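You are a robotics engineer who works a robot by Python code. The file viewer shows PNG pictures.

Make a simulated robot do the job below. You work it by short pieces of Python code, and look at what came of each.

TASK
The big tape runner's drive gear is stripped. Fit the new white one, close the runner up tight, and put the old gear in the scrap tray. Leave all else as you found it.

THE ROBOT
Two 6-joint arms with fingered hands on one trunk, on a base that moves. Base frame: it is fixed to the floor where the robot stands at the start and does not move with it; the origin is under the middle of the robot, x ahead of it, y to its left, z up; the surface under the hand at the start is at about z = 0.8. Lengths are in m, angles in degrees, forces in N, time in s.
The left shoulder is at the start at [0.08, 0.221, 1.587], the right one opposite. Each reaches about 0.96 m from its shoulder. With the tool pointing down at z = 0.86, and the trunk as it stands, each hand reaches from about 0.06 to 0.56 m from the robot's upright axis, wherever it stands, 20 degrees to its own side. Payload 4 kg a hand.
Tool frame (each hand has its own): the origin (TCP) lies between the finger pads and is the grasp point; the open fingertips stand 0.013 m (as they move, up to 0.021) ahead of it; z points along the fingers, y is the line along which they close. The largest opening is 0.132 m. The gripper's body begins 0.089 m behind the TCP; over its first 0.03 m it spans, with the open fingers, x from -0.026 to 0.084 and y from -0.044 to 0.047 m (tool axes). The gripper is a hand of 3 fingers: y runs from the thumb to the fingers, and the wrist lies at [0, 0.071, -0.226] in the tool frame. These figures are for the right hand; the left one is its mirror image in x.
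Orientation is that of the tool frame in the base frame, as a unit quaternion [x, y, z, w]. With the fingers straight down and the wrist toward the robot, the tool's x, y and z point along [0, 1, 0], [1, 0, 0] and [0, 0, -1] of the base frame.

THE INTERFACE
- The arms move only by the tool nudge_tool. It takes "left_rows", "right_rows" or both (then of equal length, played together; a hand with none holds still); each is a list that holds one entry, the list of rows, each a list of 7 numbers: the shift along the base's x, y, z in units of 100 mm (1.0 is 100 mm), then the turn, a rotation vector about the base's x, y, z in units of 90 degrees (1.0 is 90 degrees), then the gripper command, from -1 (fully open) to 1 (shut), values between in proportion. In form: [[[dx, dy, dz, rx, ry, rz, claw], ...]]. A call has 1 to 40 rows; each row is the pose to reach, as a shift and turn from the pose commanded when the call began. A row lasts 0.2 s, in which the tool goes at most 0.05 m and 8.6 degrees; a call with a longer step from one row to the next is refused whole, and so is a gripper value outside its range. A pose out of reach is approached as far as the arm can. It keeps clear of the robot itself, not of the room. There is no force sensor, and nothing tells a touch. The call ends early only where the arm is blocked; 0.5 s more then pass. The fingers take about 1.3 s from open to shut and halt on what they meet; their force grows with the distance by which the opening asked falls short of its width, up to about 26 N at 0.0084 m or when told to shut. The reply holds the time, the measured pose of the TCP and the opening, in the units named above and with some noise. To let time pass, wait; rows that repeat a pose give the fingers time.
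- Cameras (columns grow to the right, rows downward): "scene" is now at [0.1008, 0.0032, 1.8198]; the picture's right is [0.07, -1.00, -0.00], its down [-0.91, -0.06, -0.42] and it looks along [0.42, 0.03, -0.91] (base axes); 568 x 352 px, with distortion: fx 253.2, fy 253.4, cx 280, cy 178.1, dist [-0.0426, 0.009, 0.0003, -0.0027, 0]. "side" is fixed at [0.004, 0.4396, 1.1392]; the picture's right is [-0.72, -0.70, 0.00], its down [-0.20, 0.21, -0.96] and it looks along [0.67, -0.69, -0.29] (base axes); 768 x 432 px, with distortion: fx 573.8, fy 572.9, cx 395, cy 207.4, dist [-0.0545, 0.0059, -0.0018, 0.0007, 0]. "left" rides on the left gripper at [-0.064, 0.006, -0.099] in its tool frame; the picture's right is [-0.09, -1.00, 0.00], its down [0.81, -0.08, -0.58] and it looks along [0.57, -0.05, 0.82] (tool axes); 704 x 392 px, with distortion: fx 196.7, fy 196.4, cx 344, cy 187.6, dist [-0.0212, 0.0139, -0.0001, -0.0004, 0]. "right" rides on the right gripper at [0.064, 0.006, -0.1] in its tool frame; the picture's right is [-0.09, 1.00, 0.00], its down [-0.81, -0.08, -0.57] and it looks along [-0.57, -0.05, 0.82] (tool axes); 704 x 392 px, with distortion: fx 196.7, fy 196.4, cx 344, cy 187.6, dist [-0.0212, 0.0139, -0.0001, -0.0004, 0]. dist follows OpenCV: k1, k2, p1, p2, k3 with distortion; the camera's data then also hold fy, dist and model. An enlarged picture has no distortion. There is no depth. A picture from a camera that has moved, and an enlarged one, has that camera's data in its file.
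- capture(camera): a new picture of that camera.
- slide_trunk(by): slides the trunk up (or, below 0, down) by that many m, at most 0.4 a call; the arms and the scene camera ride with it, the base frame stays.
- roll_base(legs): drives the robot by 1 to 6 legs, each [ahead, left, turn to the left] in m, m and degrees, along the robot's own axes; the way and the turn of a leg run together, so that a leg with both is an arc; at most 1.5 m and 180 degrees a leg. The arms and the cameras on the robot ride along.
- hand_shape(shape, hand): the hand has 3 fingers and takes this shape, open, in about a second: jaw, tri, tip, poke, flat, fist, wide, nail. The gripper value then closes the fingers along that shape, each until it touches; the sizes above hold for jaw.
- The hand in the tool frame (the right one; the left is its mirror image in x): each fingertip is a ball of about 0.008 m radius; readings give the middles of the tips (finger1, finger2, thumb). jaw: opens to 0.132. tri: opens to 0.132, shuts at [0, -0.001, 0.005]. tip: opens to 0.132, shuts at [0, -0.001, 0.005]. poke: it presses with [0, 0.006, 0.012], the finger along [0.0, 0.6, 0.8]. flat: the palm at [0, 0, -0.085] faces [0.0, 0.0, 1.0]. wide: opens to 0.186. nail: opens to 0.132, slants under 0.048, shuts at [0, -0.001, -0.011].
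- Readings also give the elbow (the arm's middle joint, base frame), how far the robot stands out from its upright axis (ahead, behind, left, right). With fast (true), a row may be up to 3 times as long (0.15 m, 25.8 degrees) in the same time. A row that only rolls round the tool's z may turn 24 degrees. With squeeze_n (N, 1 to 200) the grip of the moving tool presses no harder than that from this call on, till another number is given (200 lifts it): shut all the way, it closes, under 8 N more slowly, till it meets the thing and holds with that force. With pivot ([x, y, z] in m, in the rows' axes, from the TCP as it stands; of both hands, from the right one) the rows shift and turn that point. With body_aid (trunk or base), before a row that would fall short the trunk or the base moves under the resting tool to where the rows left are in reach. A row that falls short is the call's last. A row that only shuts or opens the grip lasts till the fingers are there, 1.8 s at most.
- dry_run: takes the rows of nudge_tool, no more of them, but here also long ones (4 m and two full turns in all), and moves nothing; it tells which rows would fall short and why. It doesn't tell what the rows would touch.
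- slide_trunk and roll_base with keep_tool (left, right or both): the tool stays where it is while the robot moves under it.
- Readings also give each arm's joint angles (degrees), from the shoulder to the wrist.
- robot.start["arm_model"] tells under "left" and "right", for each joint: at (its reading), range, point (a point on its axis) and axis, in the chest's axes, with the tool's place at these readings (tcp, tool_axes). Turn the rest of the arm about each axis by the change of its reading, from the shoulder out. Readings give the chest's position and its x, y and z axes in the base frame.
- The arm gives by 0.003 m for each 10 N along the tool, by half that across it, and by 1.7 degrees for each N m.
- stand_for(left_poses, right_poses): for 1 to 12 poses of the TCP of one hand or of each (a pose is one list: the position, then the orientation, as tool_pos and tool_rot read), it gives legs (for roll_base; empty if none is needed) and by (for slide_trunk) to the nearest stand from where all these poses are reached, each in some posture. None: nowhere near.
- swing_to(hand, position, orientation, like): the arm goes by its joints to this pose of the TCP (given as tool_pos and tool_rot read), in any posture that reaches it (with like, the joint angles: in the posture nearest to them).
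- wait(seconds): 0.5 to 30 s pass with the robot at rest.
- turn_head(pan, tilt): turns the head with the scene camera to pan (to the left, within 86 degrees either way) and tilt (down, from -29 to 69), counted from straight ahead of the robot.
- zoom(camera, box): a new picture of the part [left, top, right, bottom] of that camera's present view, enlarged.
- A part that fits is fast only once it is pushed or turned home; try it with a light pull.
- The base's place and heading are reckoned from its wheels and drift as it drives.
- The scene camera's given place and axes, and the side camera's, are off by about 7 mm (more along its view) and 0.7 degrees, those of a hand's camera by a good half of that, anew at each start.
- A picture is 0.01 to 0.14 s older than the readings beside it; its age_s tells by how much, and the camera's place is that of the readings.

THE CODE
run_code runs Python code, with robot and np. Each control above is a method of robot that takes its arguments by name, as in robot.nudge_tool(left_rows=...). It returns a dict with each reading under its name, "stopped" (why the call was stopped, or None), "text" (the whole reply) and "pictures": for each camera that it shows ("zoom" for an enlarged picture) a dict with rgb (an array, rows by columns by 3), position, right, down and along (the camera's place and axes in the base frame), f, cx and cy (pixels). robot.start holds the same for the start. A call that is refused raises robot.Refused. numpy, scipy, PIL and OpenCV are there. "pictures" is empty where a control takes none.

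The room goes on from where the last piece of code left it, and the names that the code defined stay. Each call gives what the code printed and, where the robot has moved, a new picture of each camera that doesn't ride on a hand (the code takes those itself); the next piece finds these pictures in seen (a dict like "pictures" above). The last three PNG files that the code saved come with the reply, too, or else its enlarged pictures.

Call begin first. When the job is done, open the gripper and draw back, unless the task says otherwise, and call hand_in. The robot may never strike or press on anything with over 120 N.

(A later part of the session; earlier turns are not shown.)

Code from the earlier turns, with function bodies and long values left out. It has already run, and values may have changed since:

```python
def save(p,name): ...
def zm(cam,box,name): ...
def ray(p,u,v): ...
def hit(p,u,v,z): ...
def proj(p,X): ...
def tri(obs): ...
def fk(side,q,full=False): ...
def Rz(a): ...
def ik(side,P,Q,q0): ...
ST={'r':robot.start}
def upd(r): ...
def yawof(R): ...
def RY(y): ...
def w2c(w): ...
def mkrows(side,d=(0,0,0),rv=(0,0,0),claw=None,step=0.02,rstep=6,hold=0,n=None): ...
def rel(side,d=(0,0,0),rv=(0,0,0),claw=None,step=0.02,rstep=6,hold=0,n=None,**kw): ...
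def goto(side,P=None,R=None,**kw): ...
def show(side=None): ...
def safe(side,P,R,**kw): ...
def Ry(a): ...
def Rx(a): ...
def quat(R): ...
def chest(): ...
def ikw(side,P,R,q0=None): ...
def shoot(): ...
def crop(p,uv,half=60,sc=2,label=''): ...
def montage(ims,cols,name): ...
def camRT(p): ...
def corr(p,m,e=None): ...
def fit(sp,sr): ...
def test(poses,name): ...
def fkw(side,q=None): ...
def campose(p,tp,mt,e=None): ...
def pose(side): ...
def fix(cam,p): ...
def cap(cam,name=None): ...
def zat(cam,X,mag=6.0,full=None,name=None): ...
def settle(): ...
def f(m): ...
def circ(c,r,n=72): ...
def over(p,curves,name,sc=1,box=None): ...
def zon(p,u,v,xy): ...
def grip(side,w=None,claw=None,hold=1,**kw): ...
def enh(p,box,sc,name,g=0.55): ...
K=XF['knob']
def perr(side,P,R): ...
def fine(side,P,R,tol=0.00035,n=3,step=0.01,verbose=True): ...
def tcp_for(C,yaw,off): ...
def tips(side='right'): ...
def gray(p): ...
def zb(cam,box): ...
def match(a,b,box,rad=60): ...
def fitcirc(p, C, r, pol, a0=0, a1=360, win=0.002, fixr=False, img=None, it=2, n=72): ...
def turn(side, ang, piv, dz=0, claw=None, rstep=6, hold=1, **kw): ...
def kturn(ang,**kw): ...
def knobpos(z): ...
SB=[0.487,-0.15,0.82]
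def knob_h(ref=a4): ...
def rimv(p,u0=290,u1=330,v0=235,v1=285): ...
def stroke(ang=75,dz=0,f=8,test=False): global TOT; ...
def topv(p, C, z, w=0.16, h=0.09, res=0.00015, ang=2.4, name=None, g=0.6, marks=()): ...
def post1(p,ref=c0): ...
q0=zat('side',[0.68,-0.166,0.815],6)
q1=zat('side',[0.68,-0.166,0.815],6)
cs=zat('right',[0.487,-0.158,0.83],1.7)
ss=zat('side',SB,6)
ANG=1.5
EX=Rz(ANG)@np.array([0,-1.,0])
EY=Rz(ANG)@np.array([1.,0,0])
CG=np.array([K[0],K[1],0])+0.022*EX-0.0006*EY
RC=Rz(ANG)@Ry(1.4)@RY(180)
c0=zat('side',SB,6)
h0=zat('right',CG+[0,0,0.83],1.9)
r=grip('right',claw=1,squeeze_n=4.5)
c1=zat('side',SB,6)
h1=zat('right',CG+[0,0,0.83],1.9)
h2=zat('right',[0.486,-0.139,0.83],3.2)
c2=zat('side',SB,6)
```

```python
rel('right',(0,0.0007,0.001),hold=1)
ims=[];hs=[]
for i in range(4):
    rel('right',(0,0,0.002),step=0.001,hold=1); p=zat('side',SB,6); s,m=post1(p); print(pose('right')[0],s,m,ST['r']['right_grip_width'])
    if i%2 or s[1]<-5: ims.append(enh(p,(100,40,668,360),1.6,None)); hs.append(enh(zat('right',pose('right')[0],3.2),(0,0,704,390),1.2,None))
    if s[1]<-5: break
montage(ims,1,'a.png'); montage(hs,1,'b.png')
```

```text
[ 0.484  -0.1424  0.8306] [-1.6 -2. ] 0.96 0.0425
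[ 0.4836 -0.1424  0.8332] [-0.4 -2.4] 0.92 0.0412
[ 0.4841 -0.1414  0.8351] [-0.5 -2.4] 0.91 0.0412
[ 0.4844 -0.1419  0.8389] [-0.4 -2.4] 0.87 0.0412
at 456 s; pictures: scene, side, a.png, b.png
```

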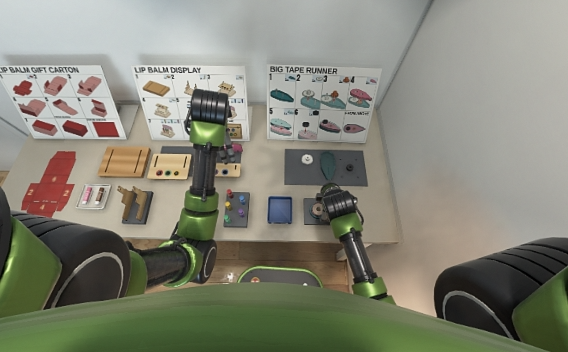

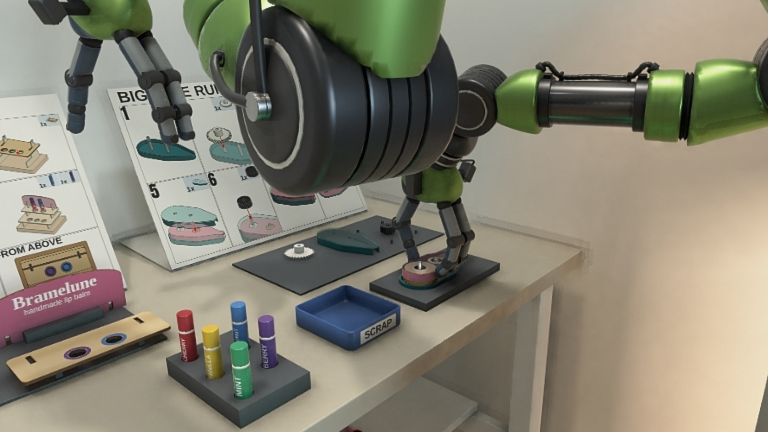

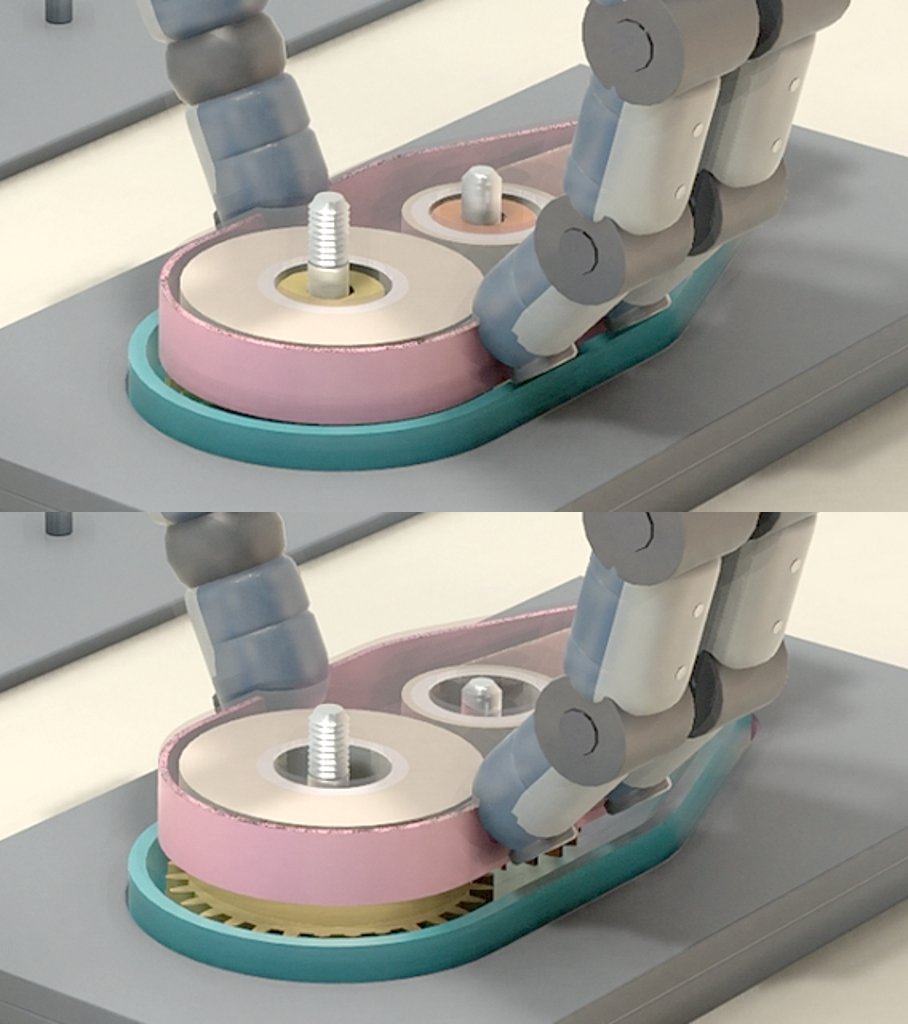

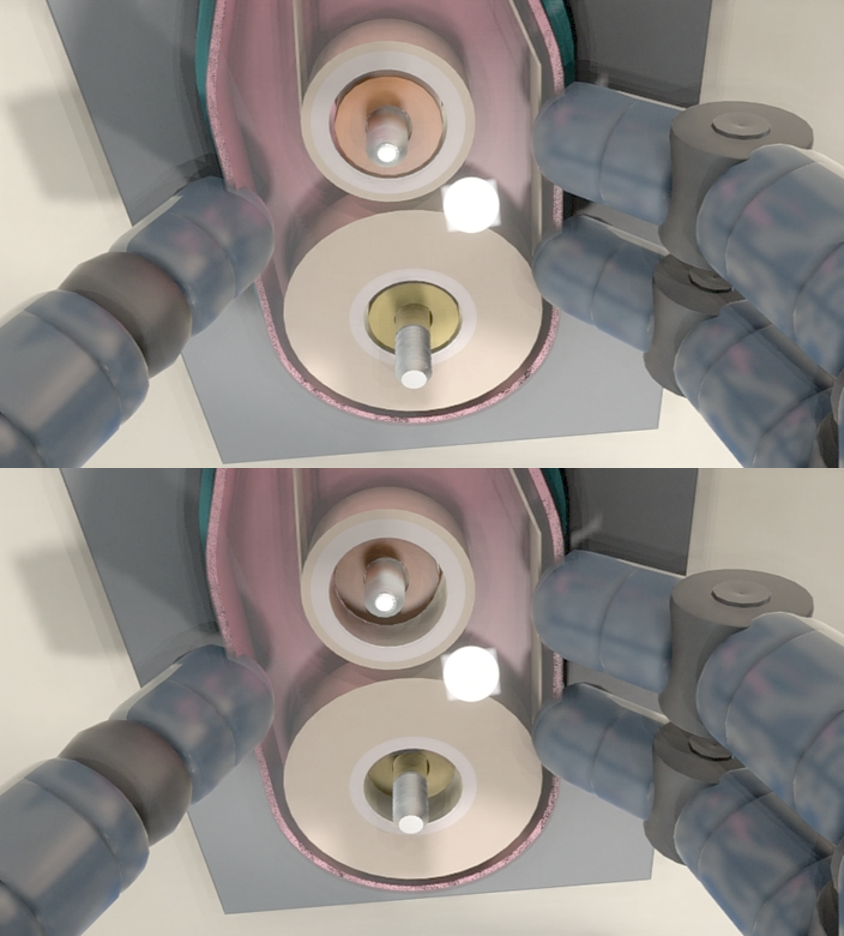

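```python
rel('right',(0,0,0.006),step=0.001,hold=1); p=zat('side',SB,6); print(post1(p))
rel('right',(0,0,0.026),step=0.003,hold=1); show('right')
p=zat('side',SB,6); enh(p,(100,0,668,360),2,'a.png')
CASIN=zat('right',pose('right')[0],3.2); CASINP=pose('right')
safe('right',[0.626,-0.045,0.868],RC,step=0.008,rstep=3)
goto('right',[0.626,-0.045,0.826],RC,step=0.005,hold=1); show('right')
p=zat('side',[0.63,-0.06,0.815],6); enh(p,(0,0,768,435),1.5,'b.png'); zat('right',pose('right')[0],1.9,name='c.png');
```

```text
(array([-0.4, -2.4], dtype=float32), 0.71)
right [ 0.4837 -0.1409  0.8688] yaw -178.2 z [-0.019  -0.0006 -0.9998] w 0.0412 q [-17.9, -20.2, 0.0, 114.1, -12.0, -56.8, -160.6]
right [ 0.6271 -0.0455  0.8253] yaw -178.3 z [-0.0229 -0.0019 -0.9997] w 0.0412 q [-24.3, 6.4, 0.0, 80.8, -17.7, -52.2, -150.9]
at 467 s; pictures: scene, side, a.png, b.png, c.png
```

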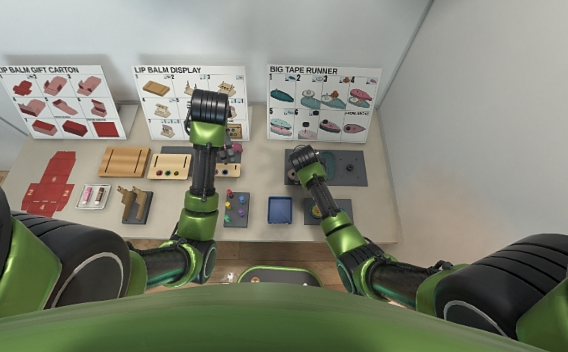

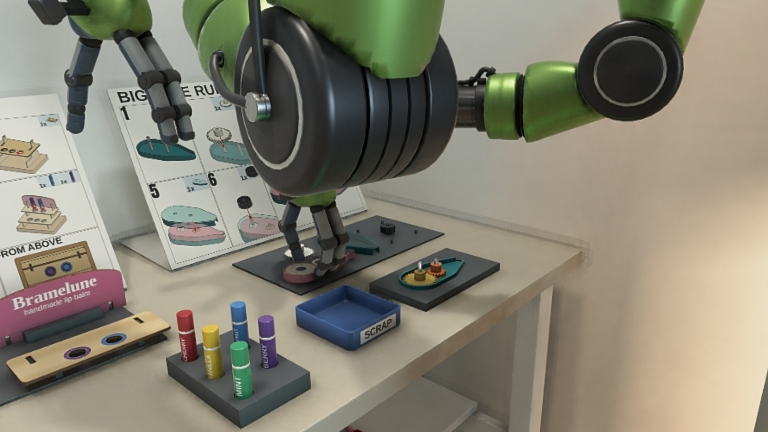

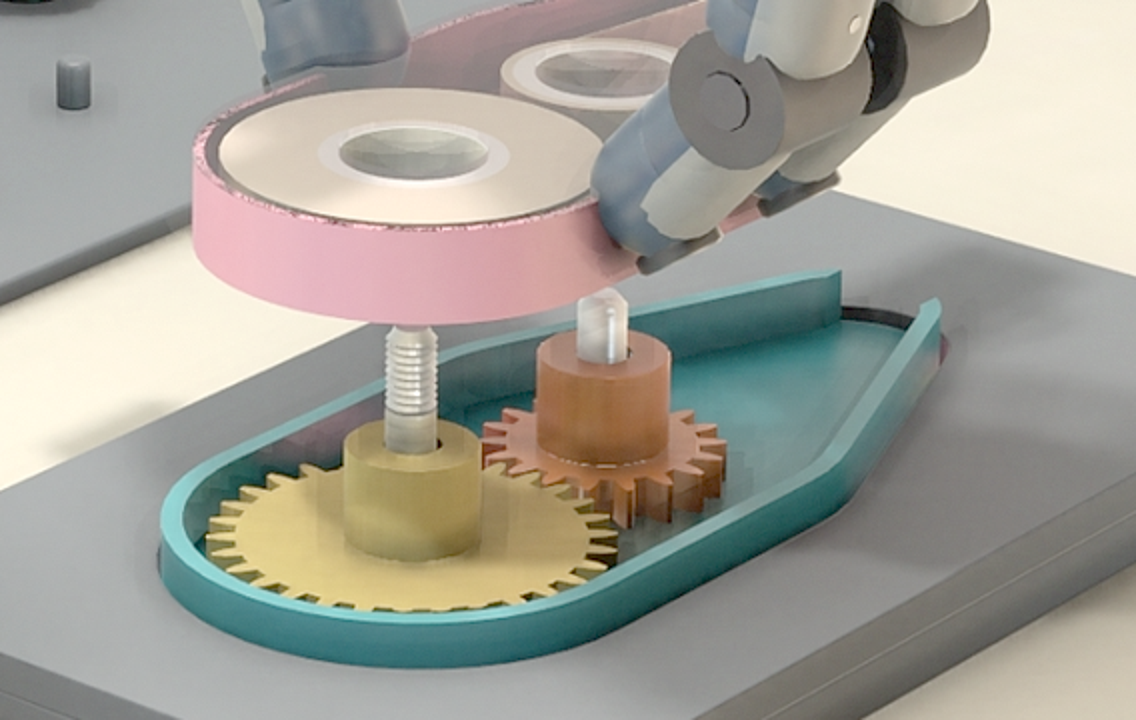

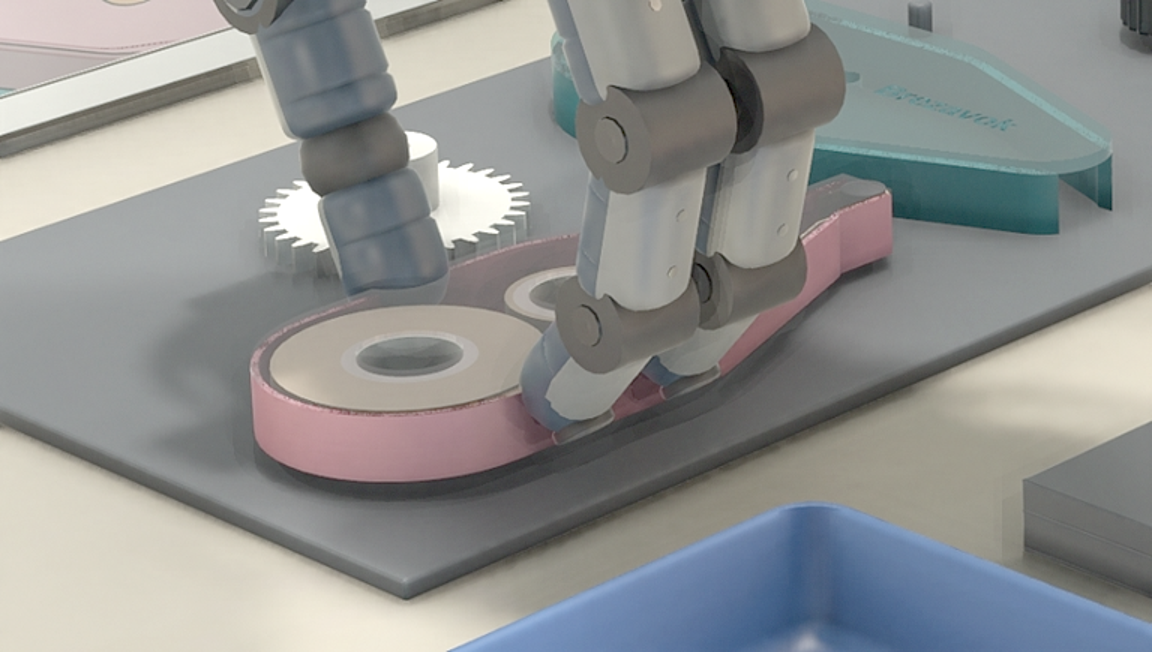

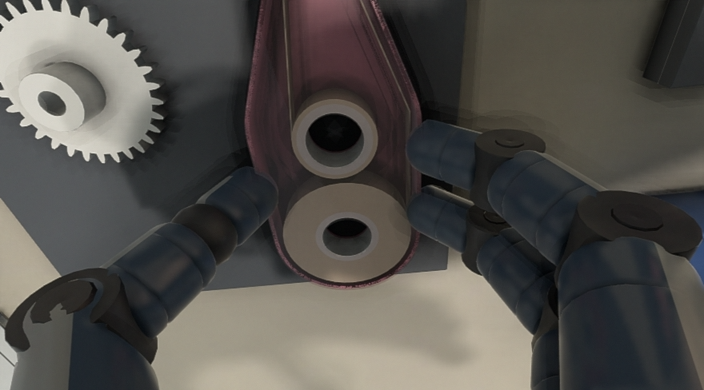

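```python
rel('right',(0,0,0.8208-pose('right')[0][2]),step=0.0015,hold=1); show('right'); CASPUT=pose('right')
q0=zat('side',[0.63,-0.06,0.815],6)
grip('right',0.05); grip('right',0.062)
rel('right',(0,0,0.05),step=0.008)
q1=zat('side',[0.63,-0.06,0.815],6)
montage([enh(q0,(100,40,668,360),1.6,None),enh(q1,(100,40,668,360),1.6,None)],1,'a.png')
safe('right',[0.487,-0.095,0.875],RY(180)); settle(); show('right')
og=zat('right',[0.486,-0.135,0.815],3,name='b.png')
topv(og,[0.486,-0.135],0.815,w=0.11,h=0.07,res=0.0001,ang=0,name='c.png');
```

```text
right [ 0.6272 -0.0457  0.8213] yaw -178.2 z [-0.0222 -0.003  -0.9997] w 0.0412 q [-24.3, 6.5, 0.0, 80.0, -17.9, -51.5, -150.7]
right [ 0.488  -0.0923  0.8759] yaw 179.9 z [-0.0044  0.0003 -1.    ] w 0.0622 q [-28.1, -17.0, 0.0, 112.7, -20.1, -61.1, -147.5]
at 474 s; pictures: scene, side, a.png, b.png, c.png
```

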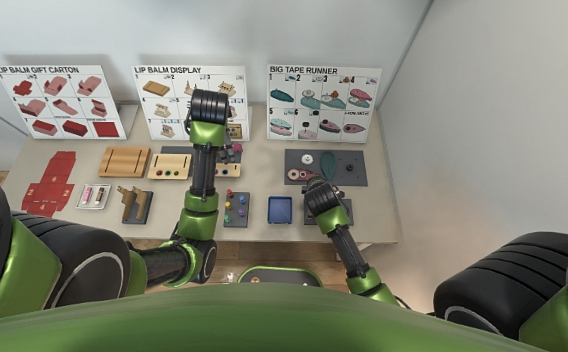

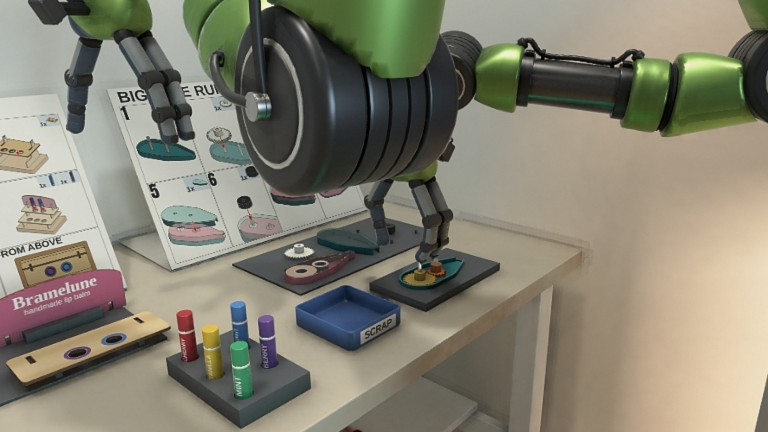

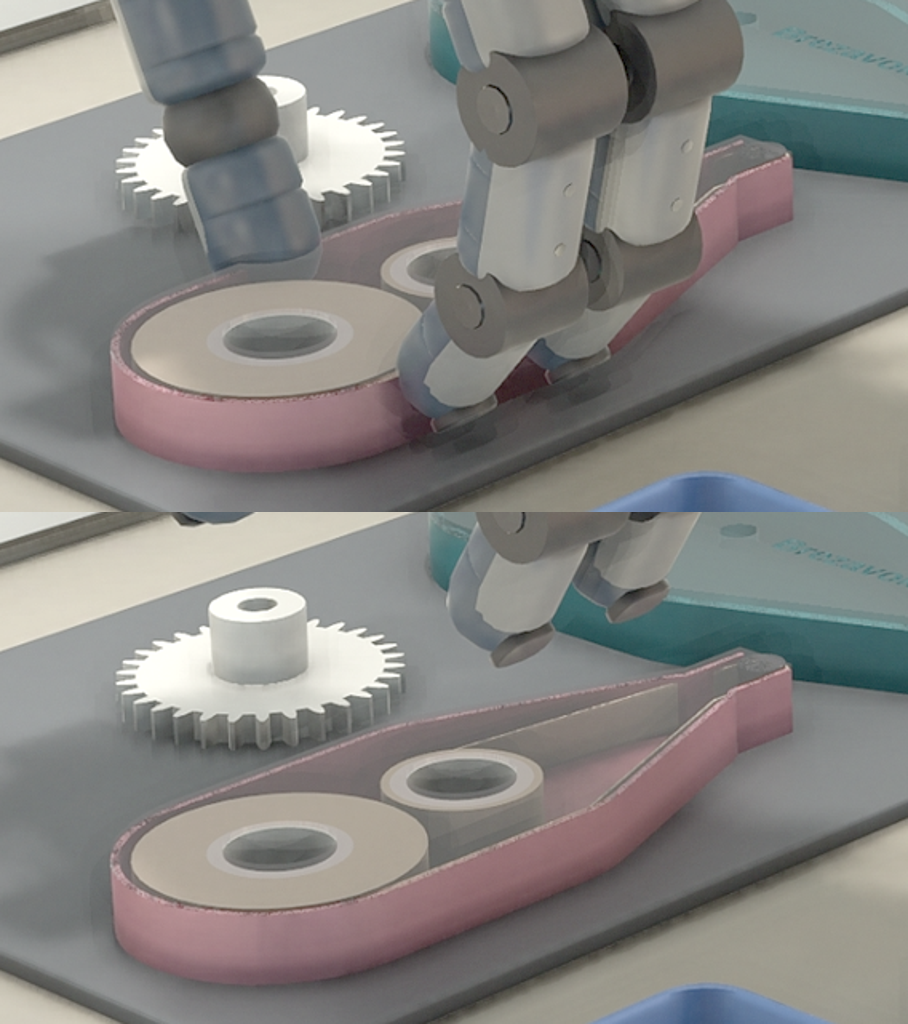

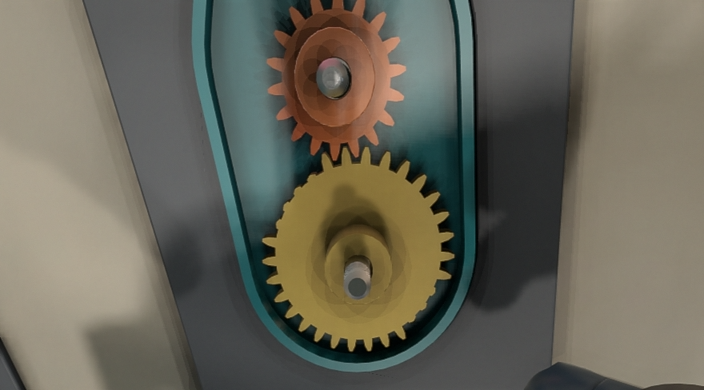

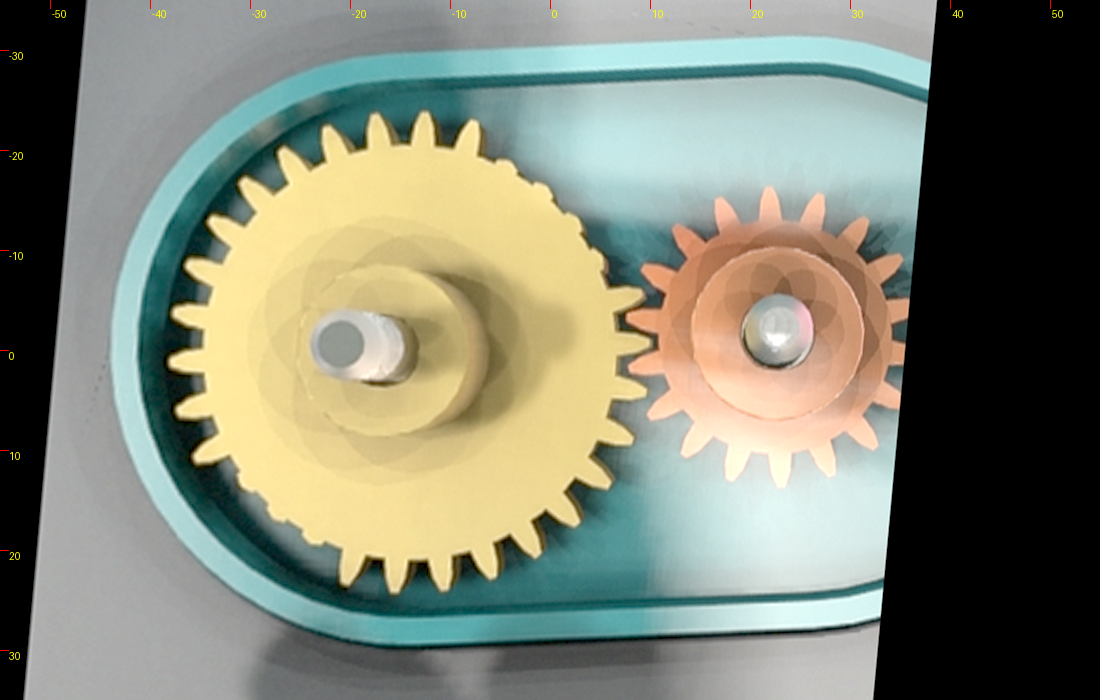

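```python
GOFF=np.array([0,0.0012,0])
r=grip('right',0.018,squeeze_n=4); print(r['right_fingertips'])
H=np.array([0.4857,-0.1210,0.0])
RG=RY(180)
fine('right',H+[0,0,0.86]-RG@GOFF,RG,n=1)
fine('right',H+[0,0,0.8385]-RG@GOFF,RG,n=1,step=0.004)
h0=zat('right',H+[0,0,0.825],4); over(h0,[circ(H+[0,0,0.827],0.008),circ(H+[0,0,0.815],0.024),[H+[0,0,0.8423]]]+[[t] for t in tips()],'a.png',1.5)
c0=zat('side',SB,6); enh(c0,(100,40,668,360),2,'b.png');
```

```text
[[0.0122, 0.0168, 0.0049], [-0.0119, 0.0159, 0.0051], [0.0001, -0.0175, 0.0041]]
fine [-0.73  1.29  0.42  0.25] [ 0.11  1.32 -0.13  0.48]
fine [1.53 0.16 0.28 0.13] [-0.69 -0.01 -0.84  0.22]
at 480 s; pictures: scene, side, a.png, b.png
```

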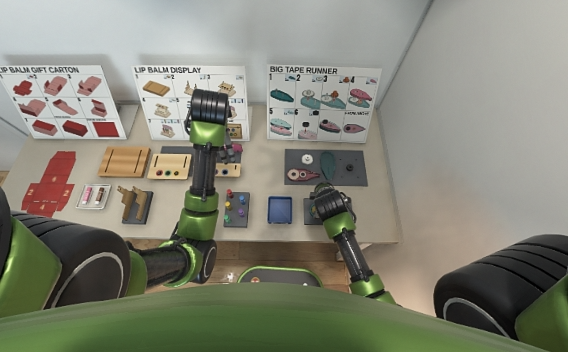

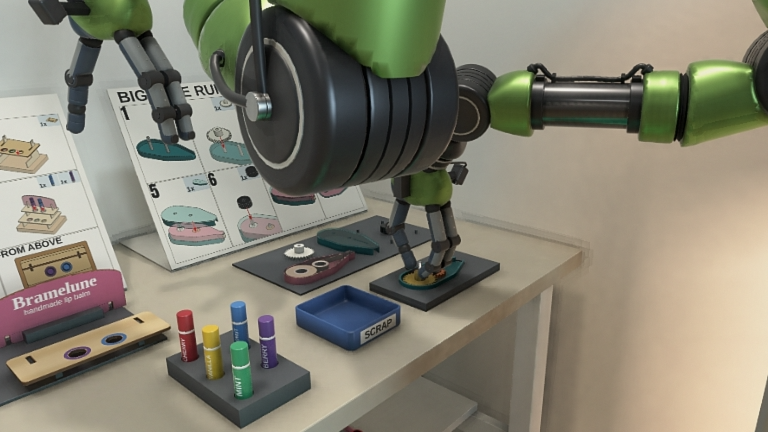

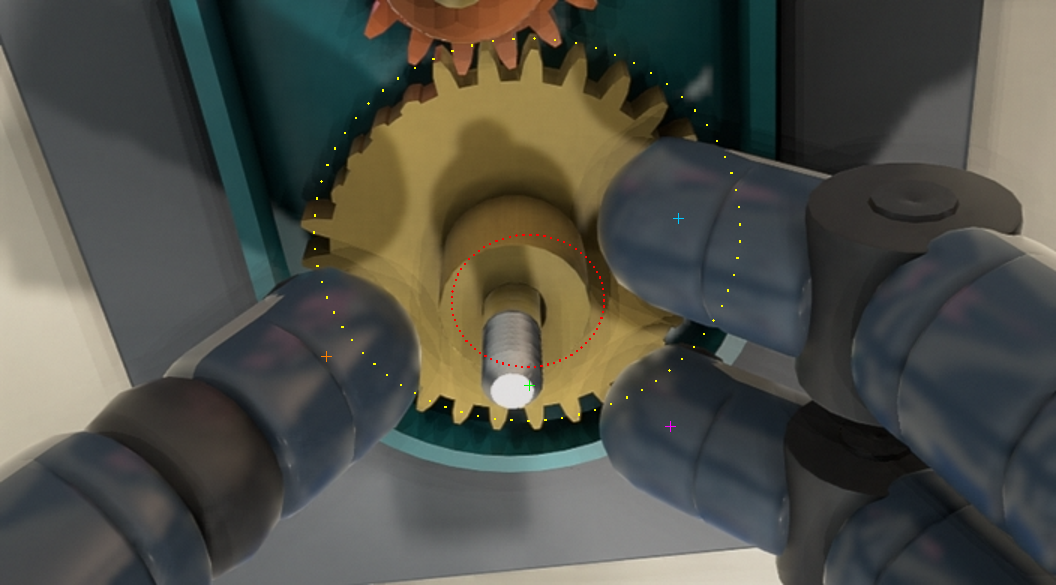

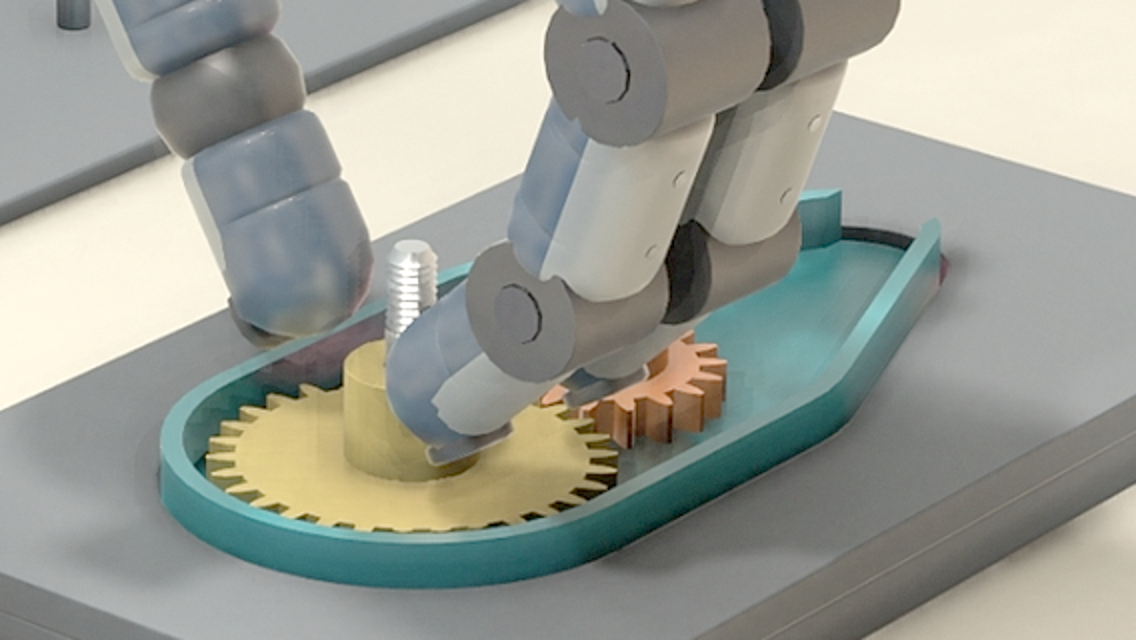

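```python
rel('right',(0.0010,0.0008,0),hold=1)
rel('right',(0,0,0.8286-pose('right')[0][2]),step=0.003,hold=1); show('right')
h0=zat('right',pose('right')[0],4); c0=zat('side',SB,6)
r=grip('right',claw=1,squeeze_n=4); print(r['right_grip_width'],r['right_fingertips']); show('right'); print(tips())
h1=zat('right',pose('right')[0],4); c1=zat('side',SB,6); OLDGRASP=pose('right')
montage([enh(h0,(0,0,704,390),1.2,None,1),enh(h1,(0,0,704,390),1.2,None,1)],1,'a.png')
montage([enh(c0,(100,40,668,360),1.6,None),enh(c1,(100,40,668,360),1.6,None)],1,'b.png')
```

```text
right [ 0.4895 -0.1196  0.8294] yaw 179.9 z [ 0.001   0.0017 -1.    ] w 0.0189 q [-22.7, -18.2, 0.0, 105.8, -18.5, -51.4, -150.2]
0.005 [[0.0117, 0.0123, 0.0047], [-0.0114, 0.0156, 0.0045], [-0.0006, -0.0094, 0.0047]]
right [ 0.4912 -0.119   0.8302] yaw -180.0 z [ 0.0057  0.0026 -1.    ] w 0.005 q [-22.7, -18.1, 0.0, 105.8, -18.5, -51.2, -150.3]
[array([ 0.4789, -0.1307,  0.8254]), array([ 0.4756, -0.1076,  0.8257]), array([ 0.5006, -0.1184,  0.8256])]
at 483 s; pictures: scene, side, a.png, b.png
```

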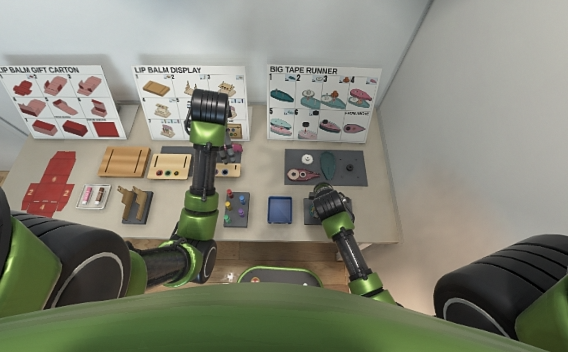

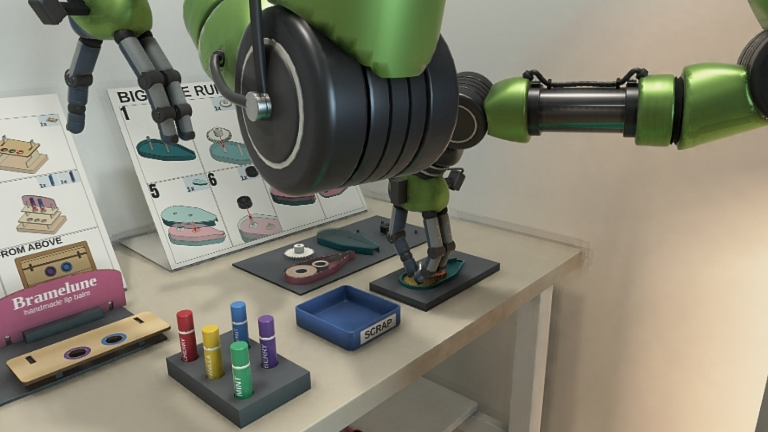

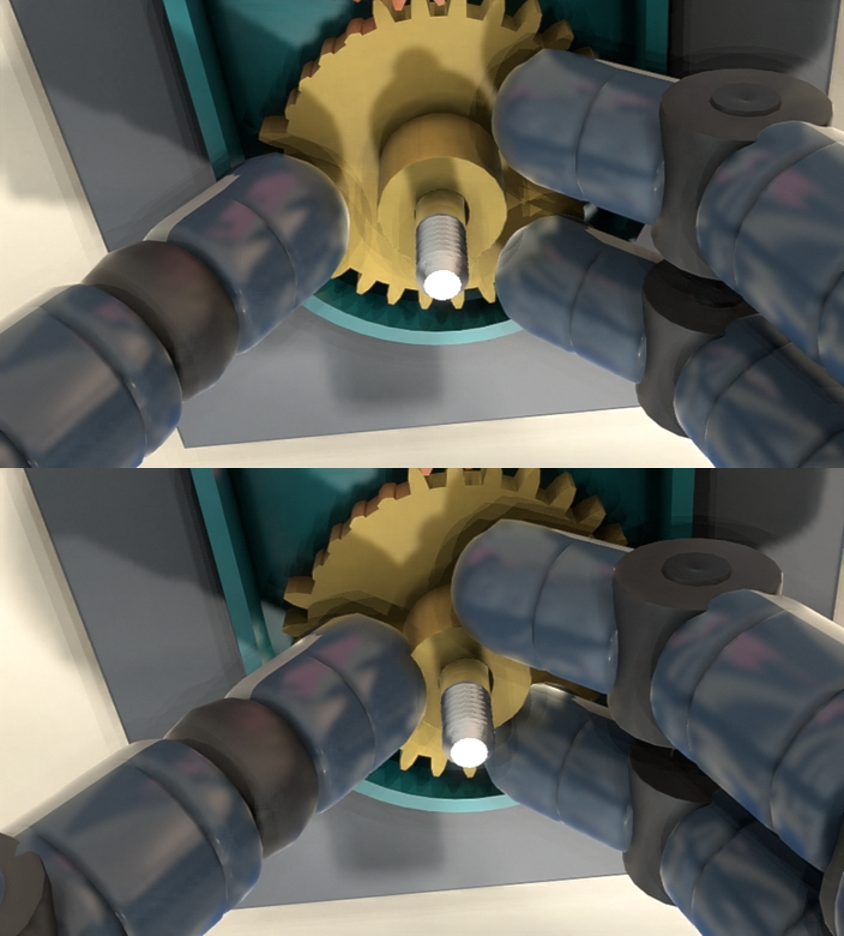

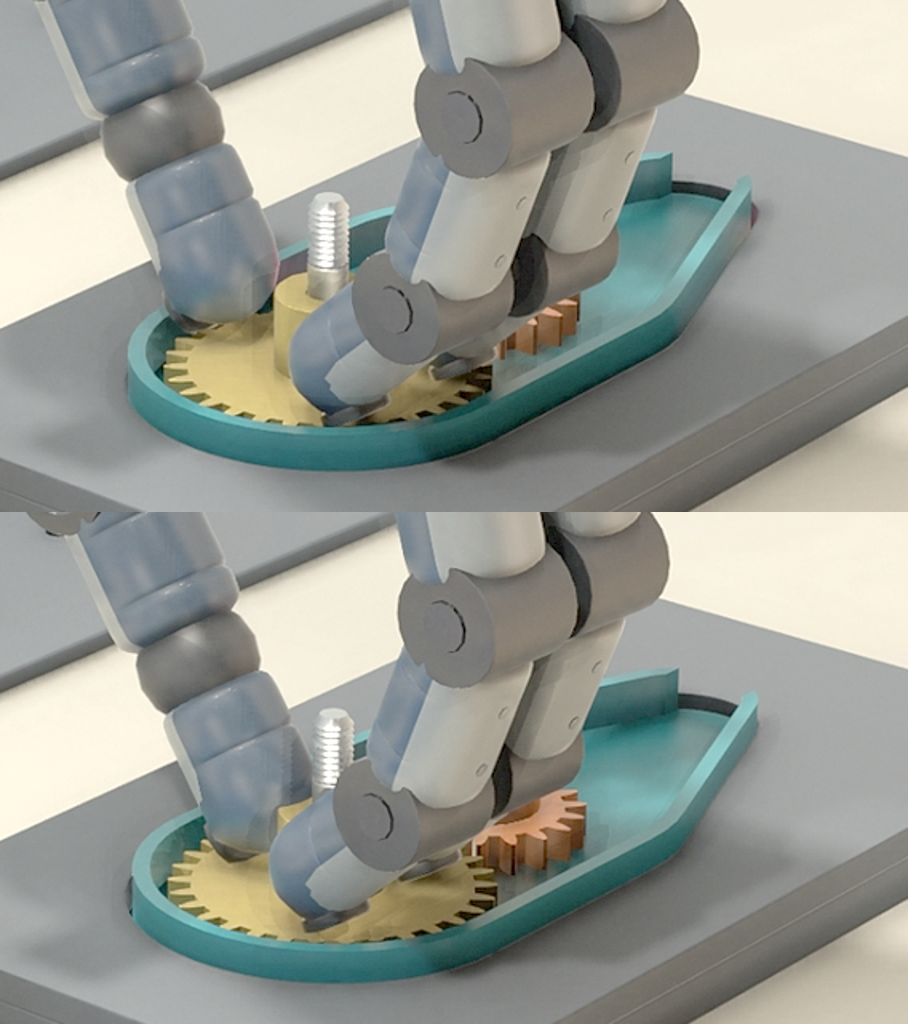

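```python
rel('right',(-0.002,0,0),hold=2); print(ST['r']['right_fingertips']); show('right'); print(post1(zat('side',SB,6)))
ims=[];hs=[]
for i in range(5):
    rel('right',(0,0,0.002),step=0.001,hold=1); p=zat('side',SB,6); s,m=post1(p); print(pose('right')[0],s,m,ST['r']['right_grip_width'],ST['r']['right_fingertips'])
    if i in(1,4) or s[1]<-5: ims.append(enh(p,(100,40,668,360),1.6,None)); hs.append(enh(zat('right',pose('right')[0],4),(0,0,704,390),1.2,None,1))
    if s[1]<-5: break
montage(ims,1,'a.png'); montage(hs,1,'b.png')
```

```text
[[0.0124, 0.0073, 0.0038], [-0.0128, 0.0099, 0.0035], [-0.0003, -0.0085, 0.003]]
right [ 0.4878 -0.1205  0.829 ] yaw 179.9 z [-0.0006 -0.0001 -1.    ] w 0.0051 q [-22.7, -18.4, 0.0, 105.9, -18.5, -51.4, -150.3]
(array([3.2, 0.3], dtype=float32), 0.89)
[ 0.4877 -0.1201  0.8301] [3.7 0. ] 0.91 0.005 [[0.0124, 0.0073, 0.0038], [-0.0128, 0.0099, 0.0035], [0.0001, -0.0089, 0.0031]]
[ 0.487  -0.1202  0.8314] [ 5.2 -1.6] 0.88 0.0049 [[0.012, 0.0057, 0.0042], [-0.0128, 0.0099, 0.0035], [0.0001, -0.0089, 0.0031]]
[ 0.4862 -0.1206  0.8332] [10.2 -5.8] 0.84 0.0046 [[0.0114, 0.0066, 0.0043], [-0.0128, 0.0099, 0.0035], [0.0001, -0.0089, 0.0031]]
at 486 s; pictures: scene, side, a.png, b.png
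```

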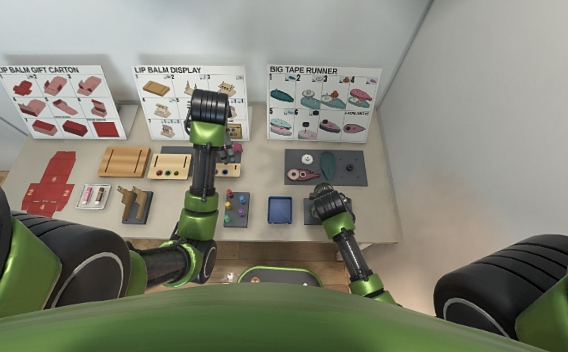

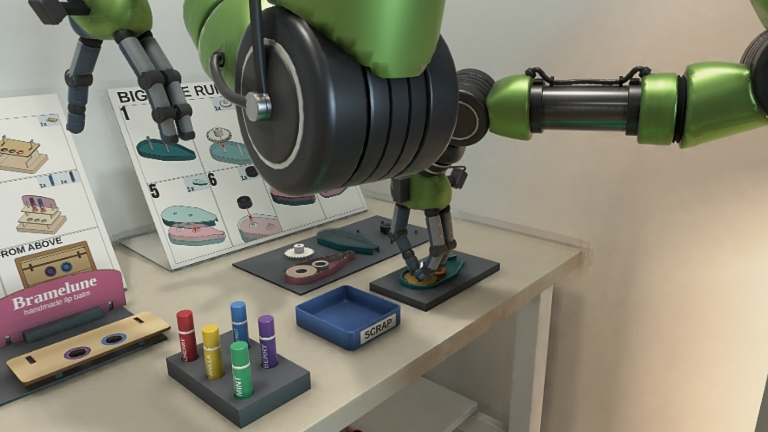

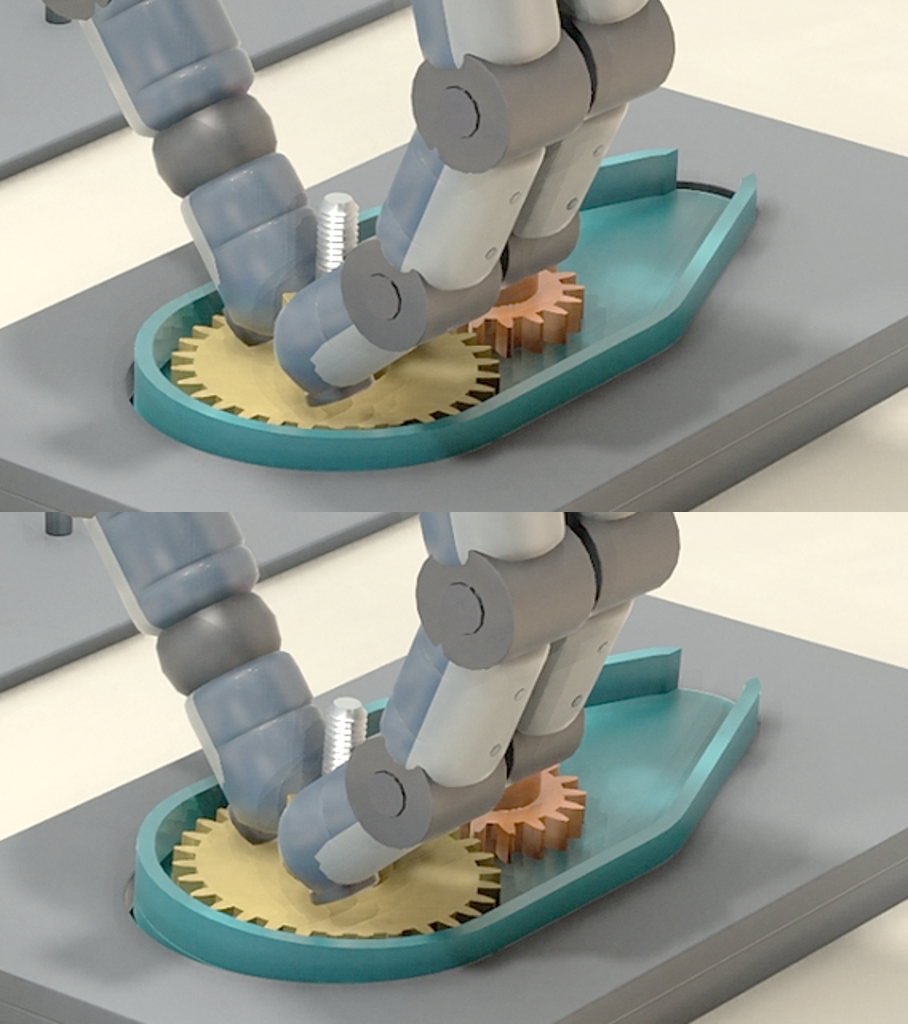

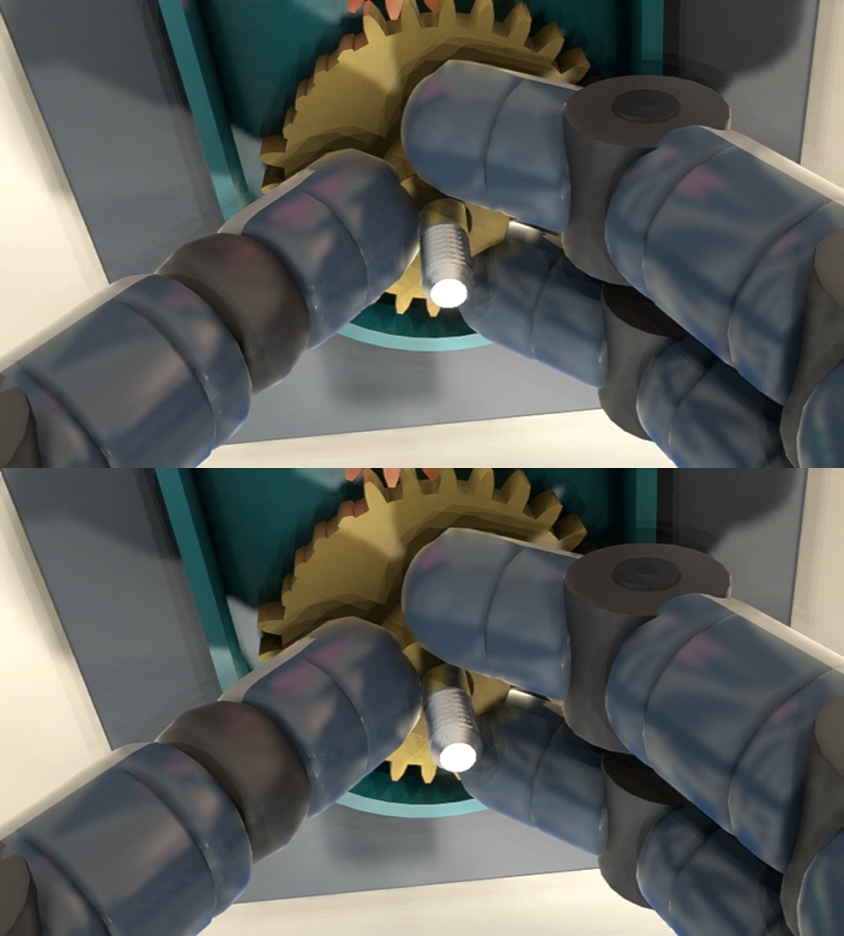

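```python
rel('right',(0,0,-0.0055),step=0.001,hold=1); grip('right',0.018); settle(); show('right')
p=zat('side',SB,6); print(post1(p))
def posttop(z=0.8423,guess=None):
    C0=np.array([0.4865,-0.1203,z]) if guess is None else np.array(guess)
    p=zat('right',C0,6); g=gray(p); u,v=proj(p,C0)[0]
    return p,C0
hp,C0=posttop(); over(hp,[[C0]]+[[t] for t in tips()],'a.png',1.5); enh(p,(100,40,668,360),2,'b.png'); print(ST['r']['right_fingertips'])
```

```text
right [ 0.4873 -0.1194  0.8301] yaw 180.0 z [-0.0019  0.0004 -1.    ] w 0.019 q [-22.9, -18.4, 0.0, 106.1, -18.5, -51.7, -150.2]
(array([ 4.8, -0.3], dtype=float32), 0.91)
[[0.0118, 0.0168, 0.0051], [-0.0124, 0.0164, 0.0053], [-0.0001, -0.0181, 0.0039]]
at 490 s; pictures: scene, side, a.png, b.png
```

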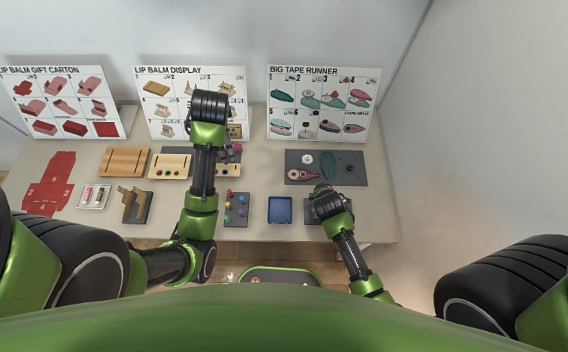

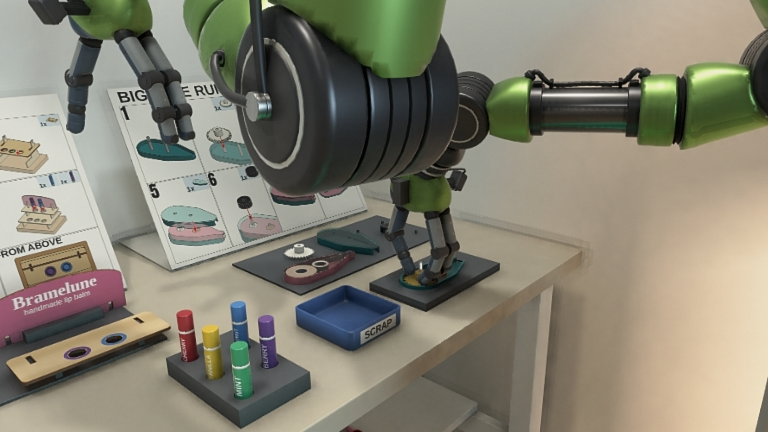

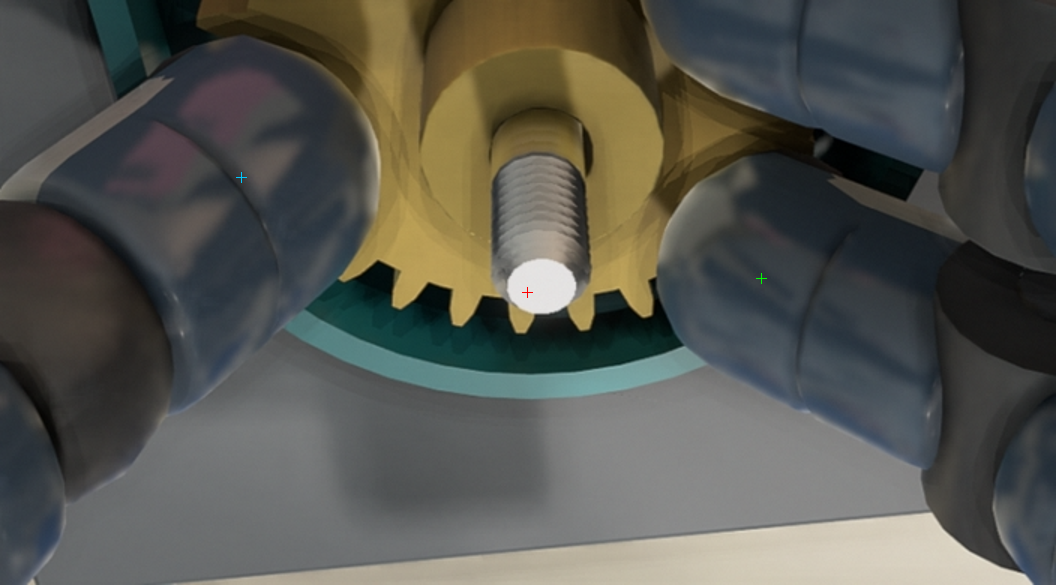

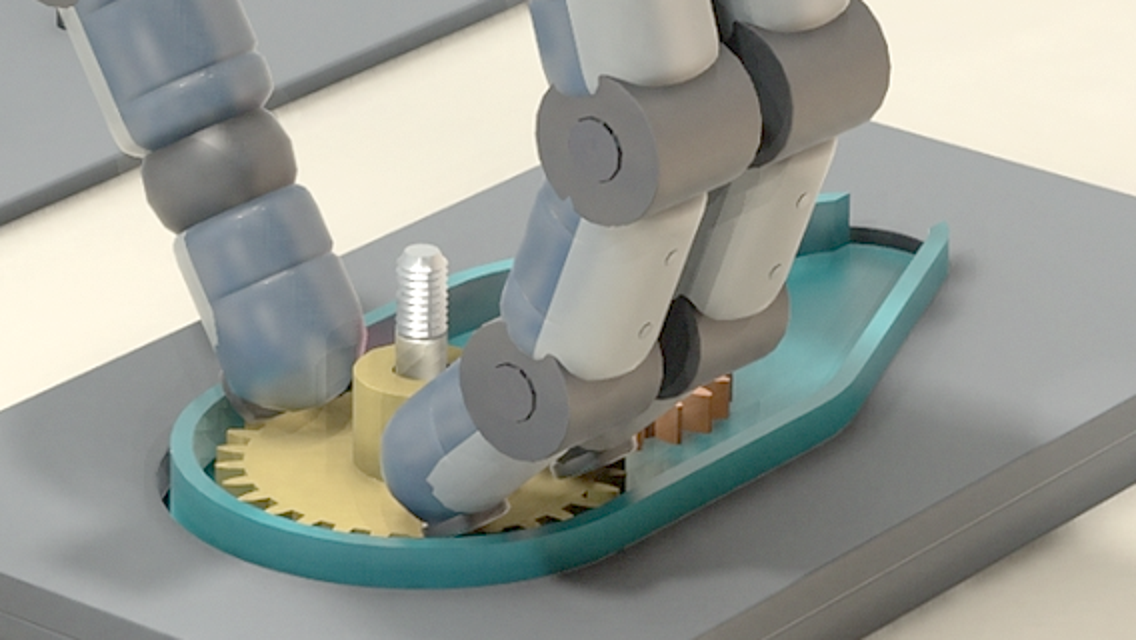

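```python
P,R=pose('right'); Xh=hit(hp,541/1.5,147/1.5,0.827); print(Xh,R.T@(Xh-P))
rel('right',(0,0,0.0),(0,2.0,0),hold=1)
rel('right',(0,0,0.8281-pose('right')[0][2]),hold=1); show('right'); print(tips())
hs=[]
for w in (0.012,0.008):
    r=grip('right',w,squeeze_n=2,hold=3); print(r['right_grip_width'],r['right_fingertips']); show('right'); p=zat('side',SB,6); print(post1(p))
    hs.append(enh(zat('right',pose('right')[0],4),(0,0,704,390),1.2,None,1))
montage(hs,1,'a.png'); enh(p,(100,40,668,360),2,'b.png');
```

```text
[ 0.4854 -0.1205  0.827 ] [0.0011 0.0019 0.0031]
right [ 0.4889 -0.1199  0.8299] yaw 180.0 z [-0.0283 -0.0002 -0.9996] w 0.0183 q [-22.2, -17.4, 0.0, 105.6, -17.0, -53.3, -151.8]
[array([ 0.472 , -0.1317,  0.8253]), array([ 0.4724, -0.1075,  0.8251]), array([ 0.5062, -0.1197,  0.8254])]
0.0173 [[0.0119, 0.016, 0.0054], [-0.012, 0.0149, 0.0054], [-0.0003, -0.0166, 0.0027]]
right [ 0.4888 -0.1197  0.8299] yaw -179.9 z [-0.029   0.0003 -0.9996] w 0.0173 q [-22.2, -17.4, 0.0, 105.6, -16.9, -53.3, -151.9]
(array([ 4.6, -0.6], dtype=float32), 0.88)
0.0173 [[0.0119, 0.016, 0.0054], [-0.012, 0.0149, 0.0054], [-0.0003, -0.0166, 0.0027]]
right [ 0.4888 -0.1197  0.8299] yaw -179.9 z [-0.029   0.0003 -0.9996] w 0.0173 q [-22.2, -17.4, 0.0, 105.6, -16.9, -53.3, -151.9]
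(array([ 4.6, -0.6], dtype=float32), 0.88)
at 493 s; pictures: scene, side, a.png, b.png
```

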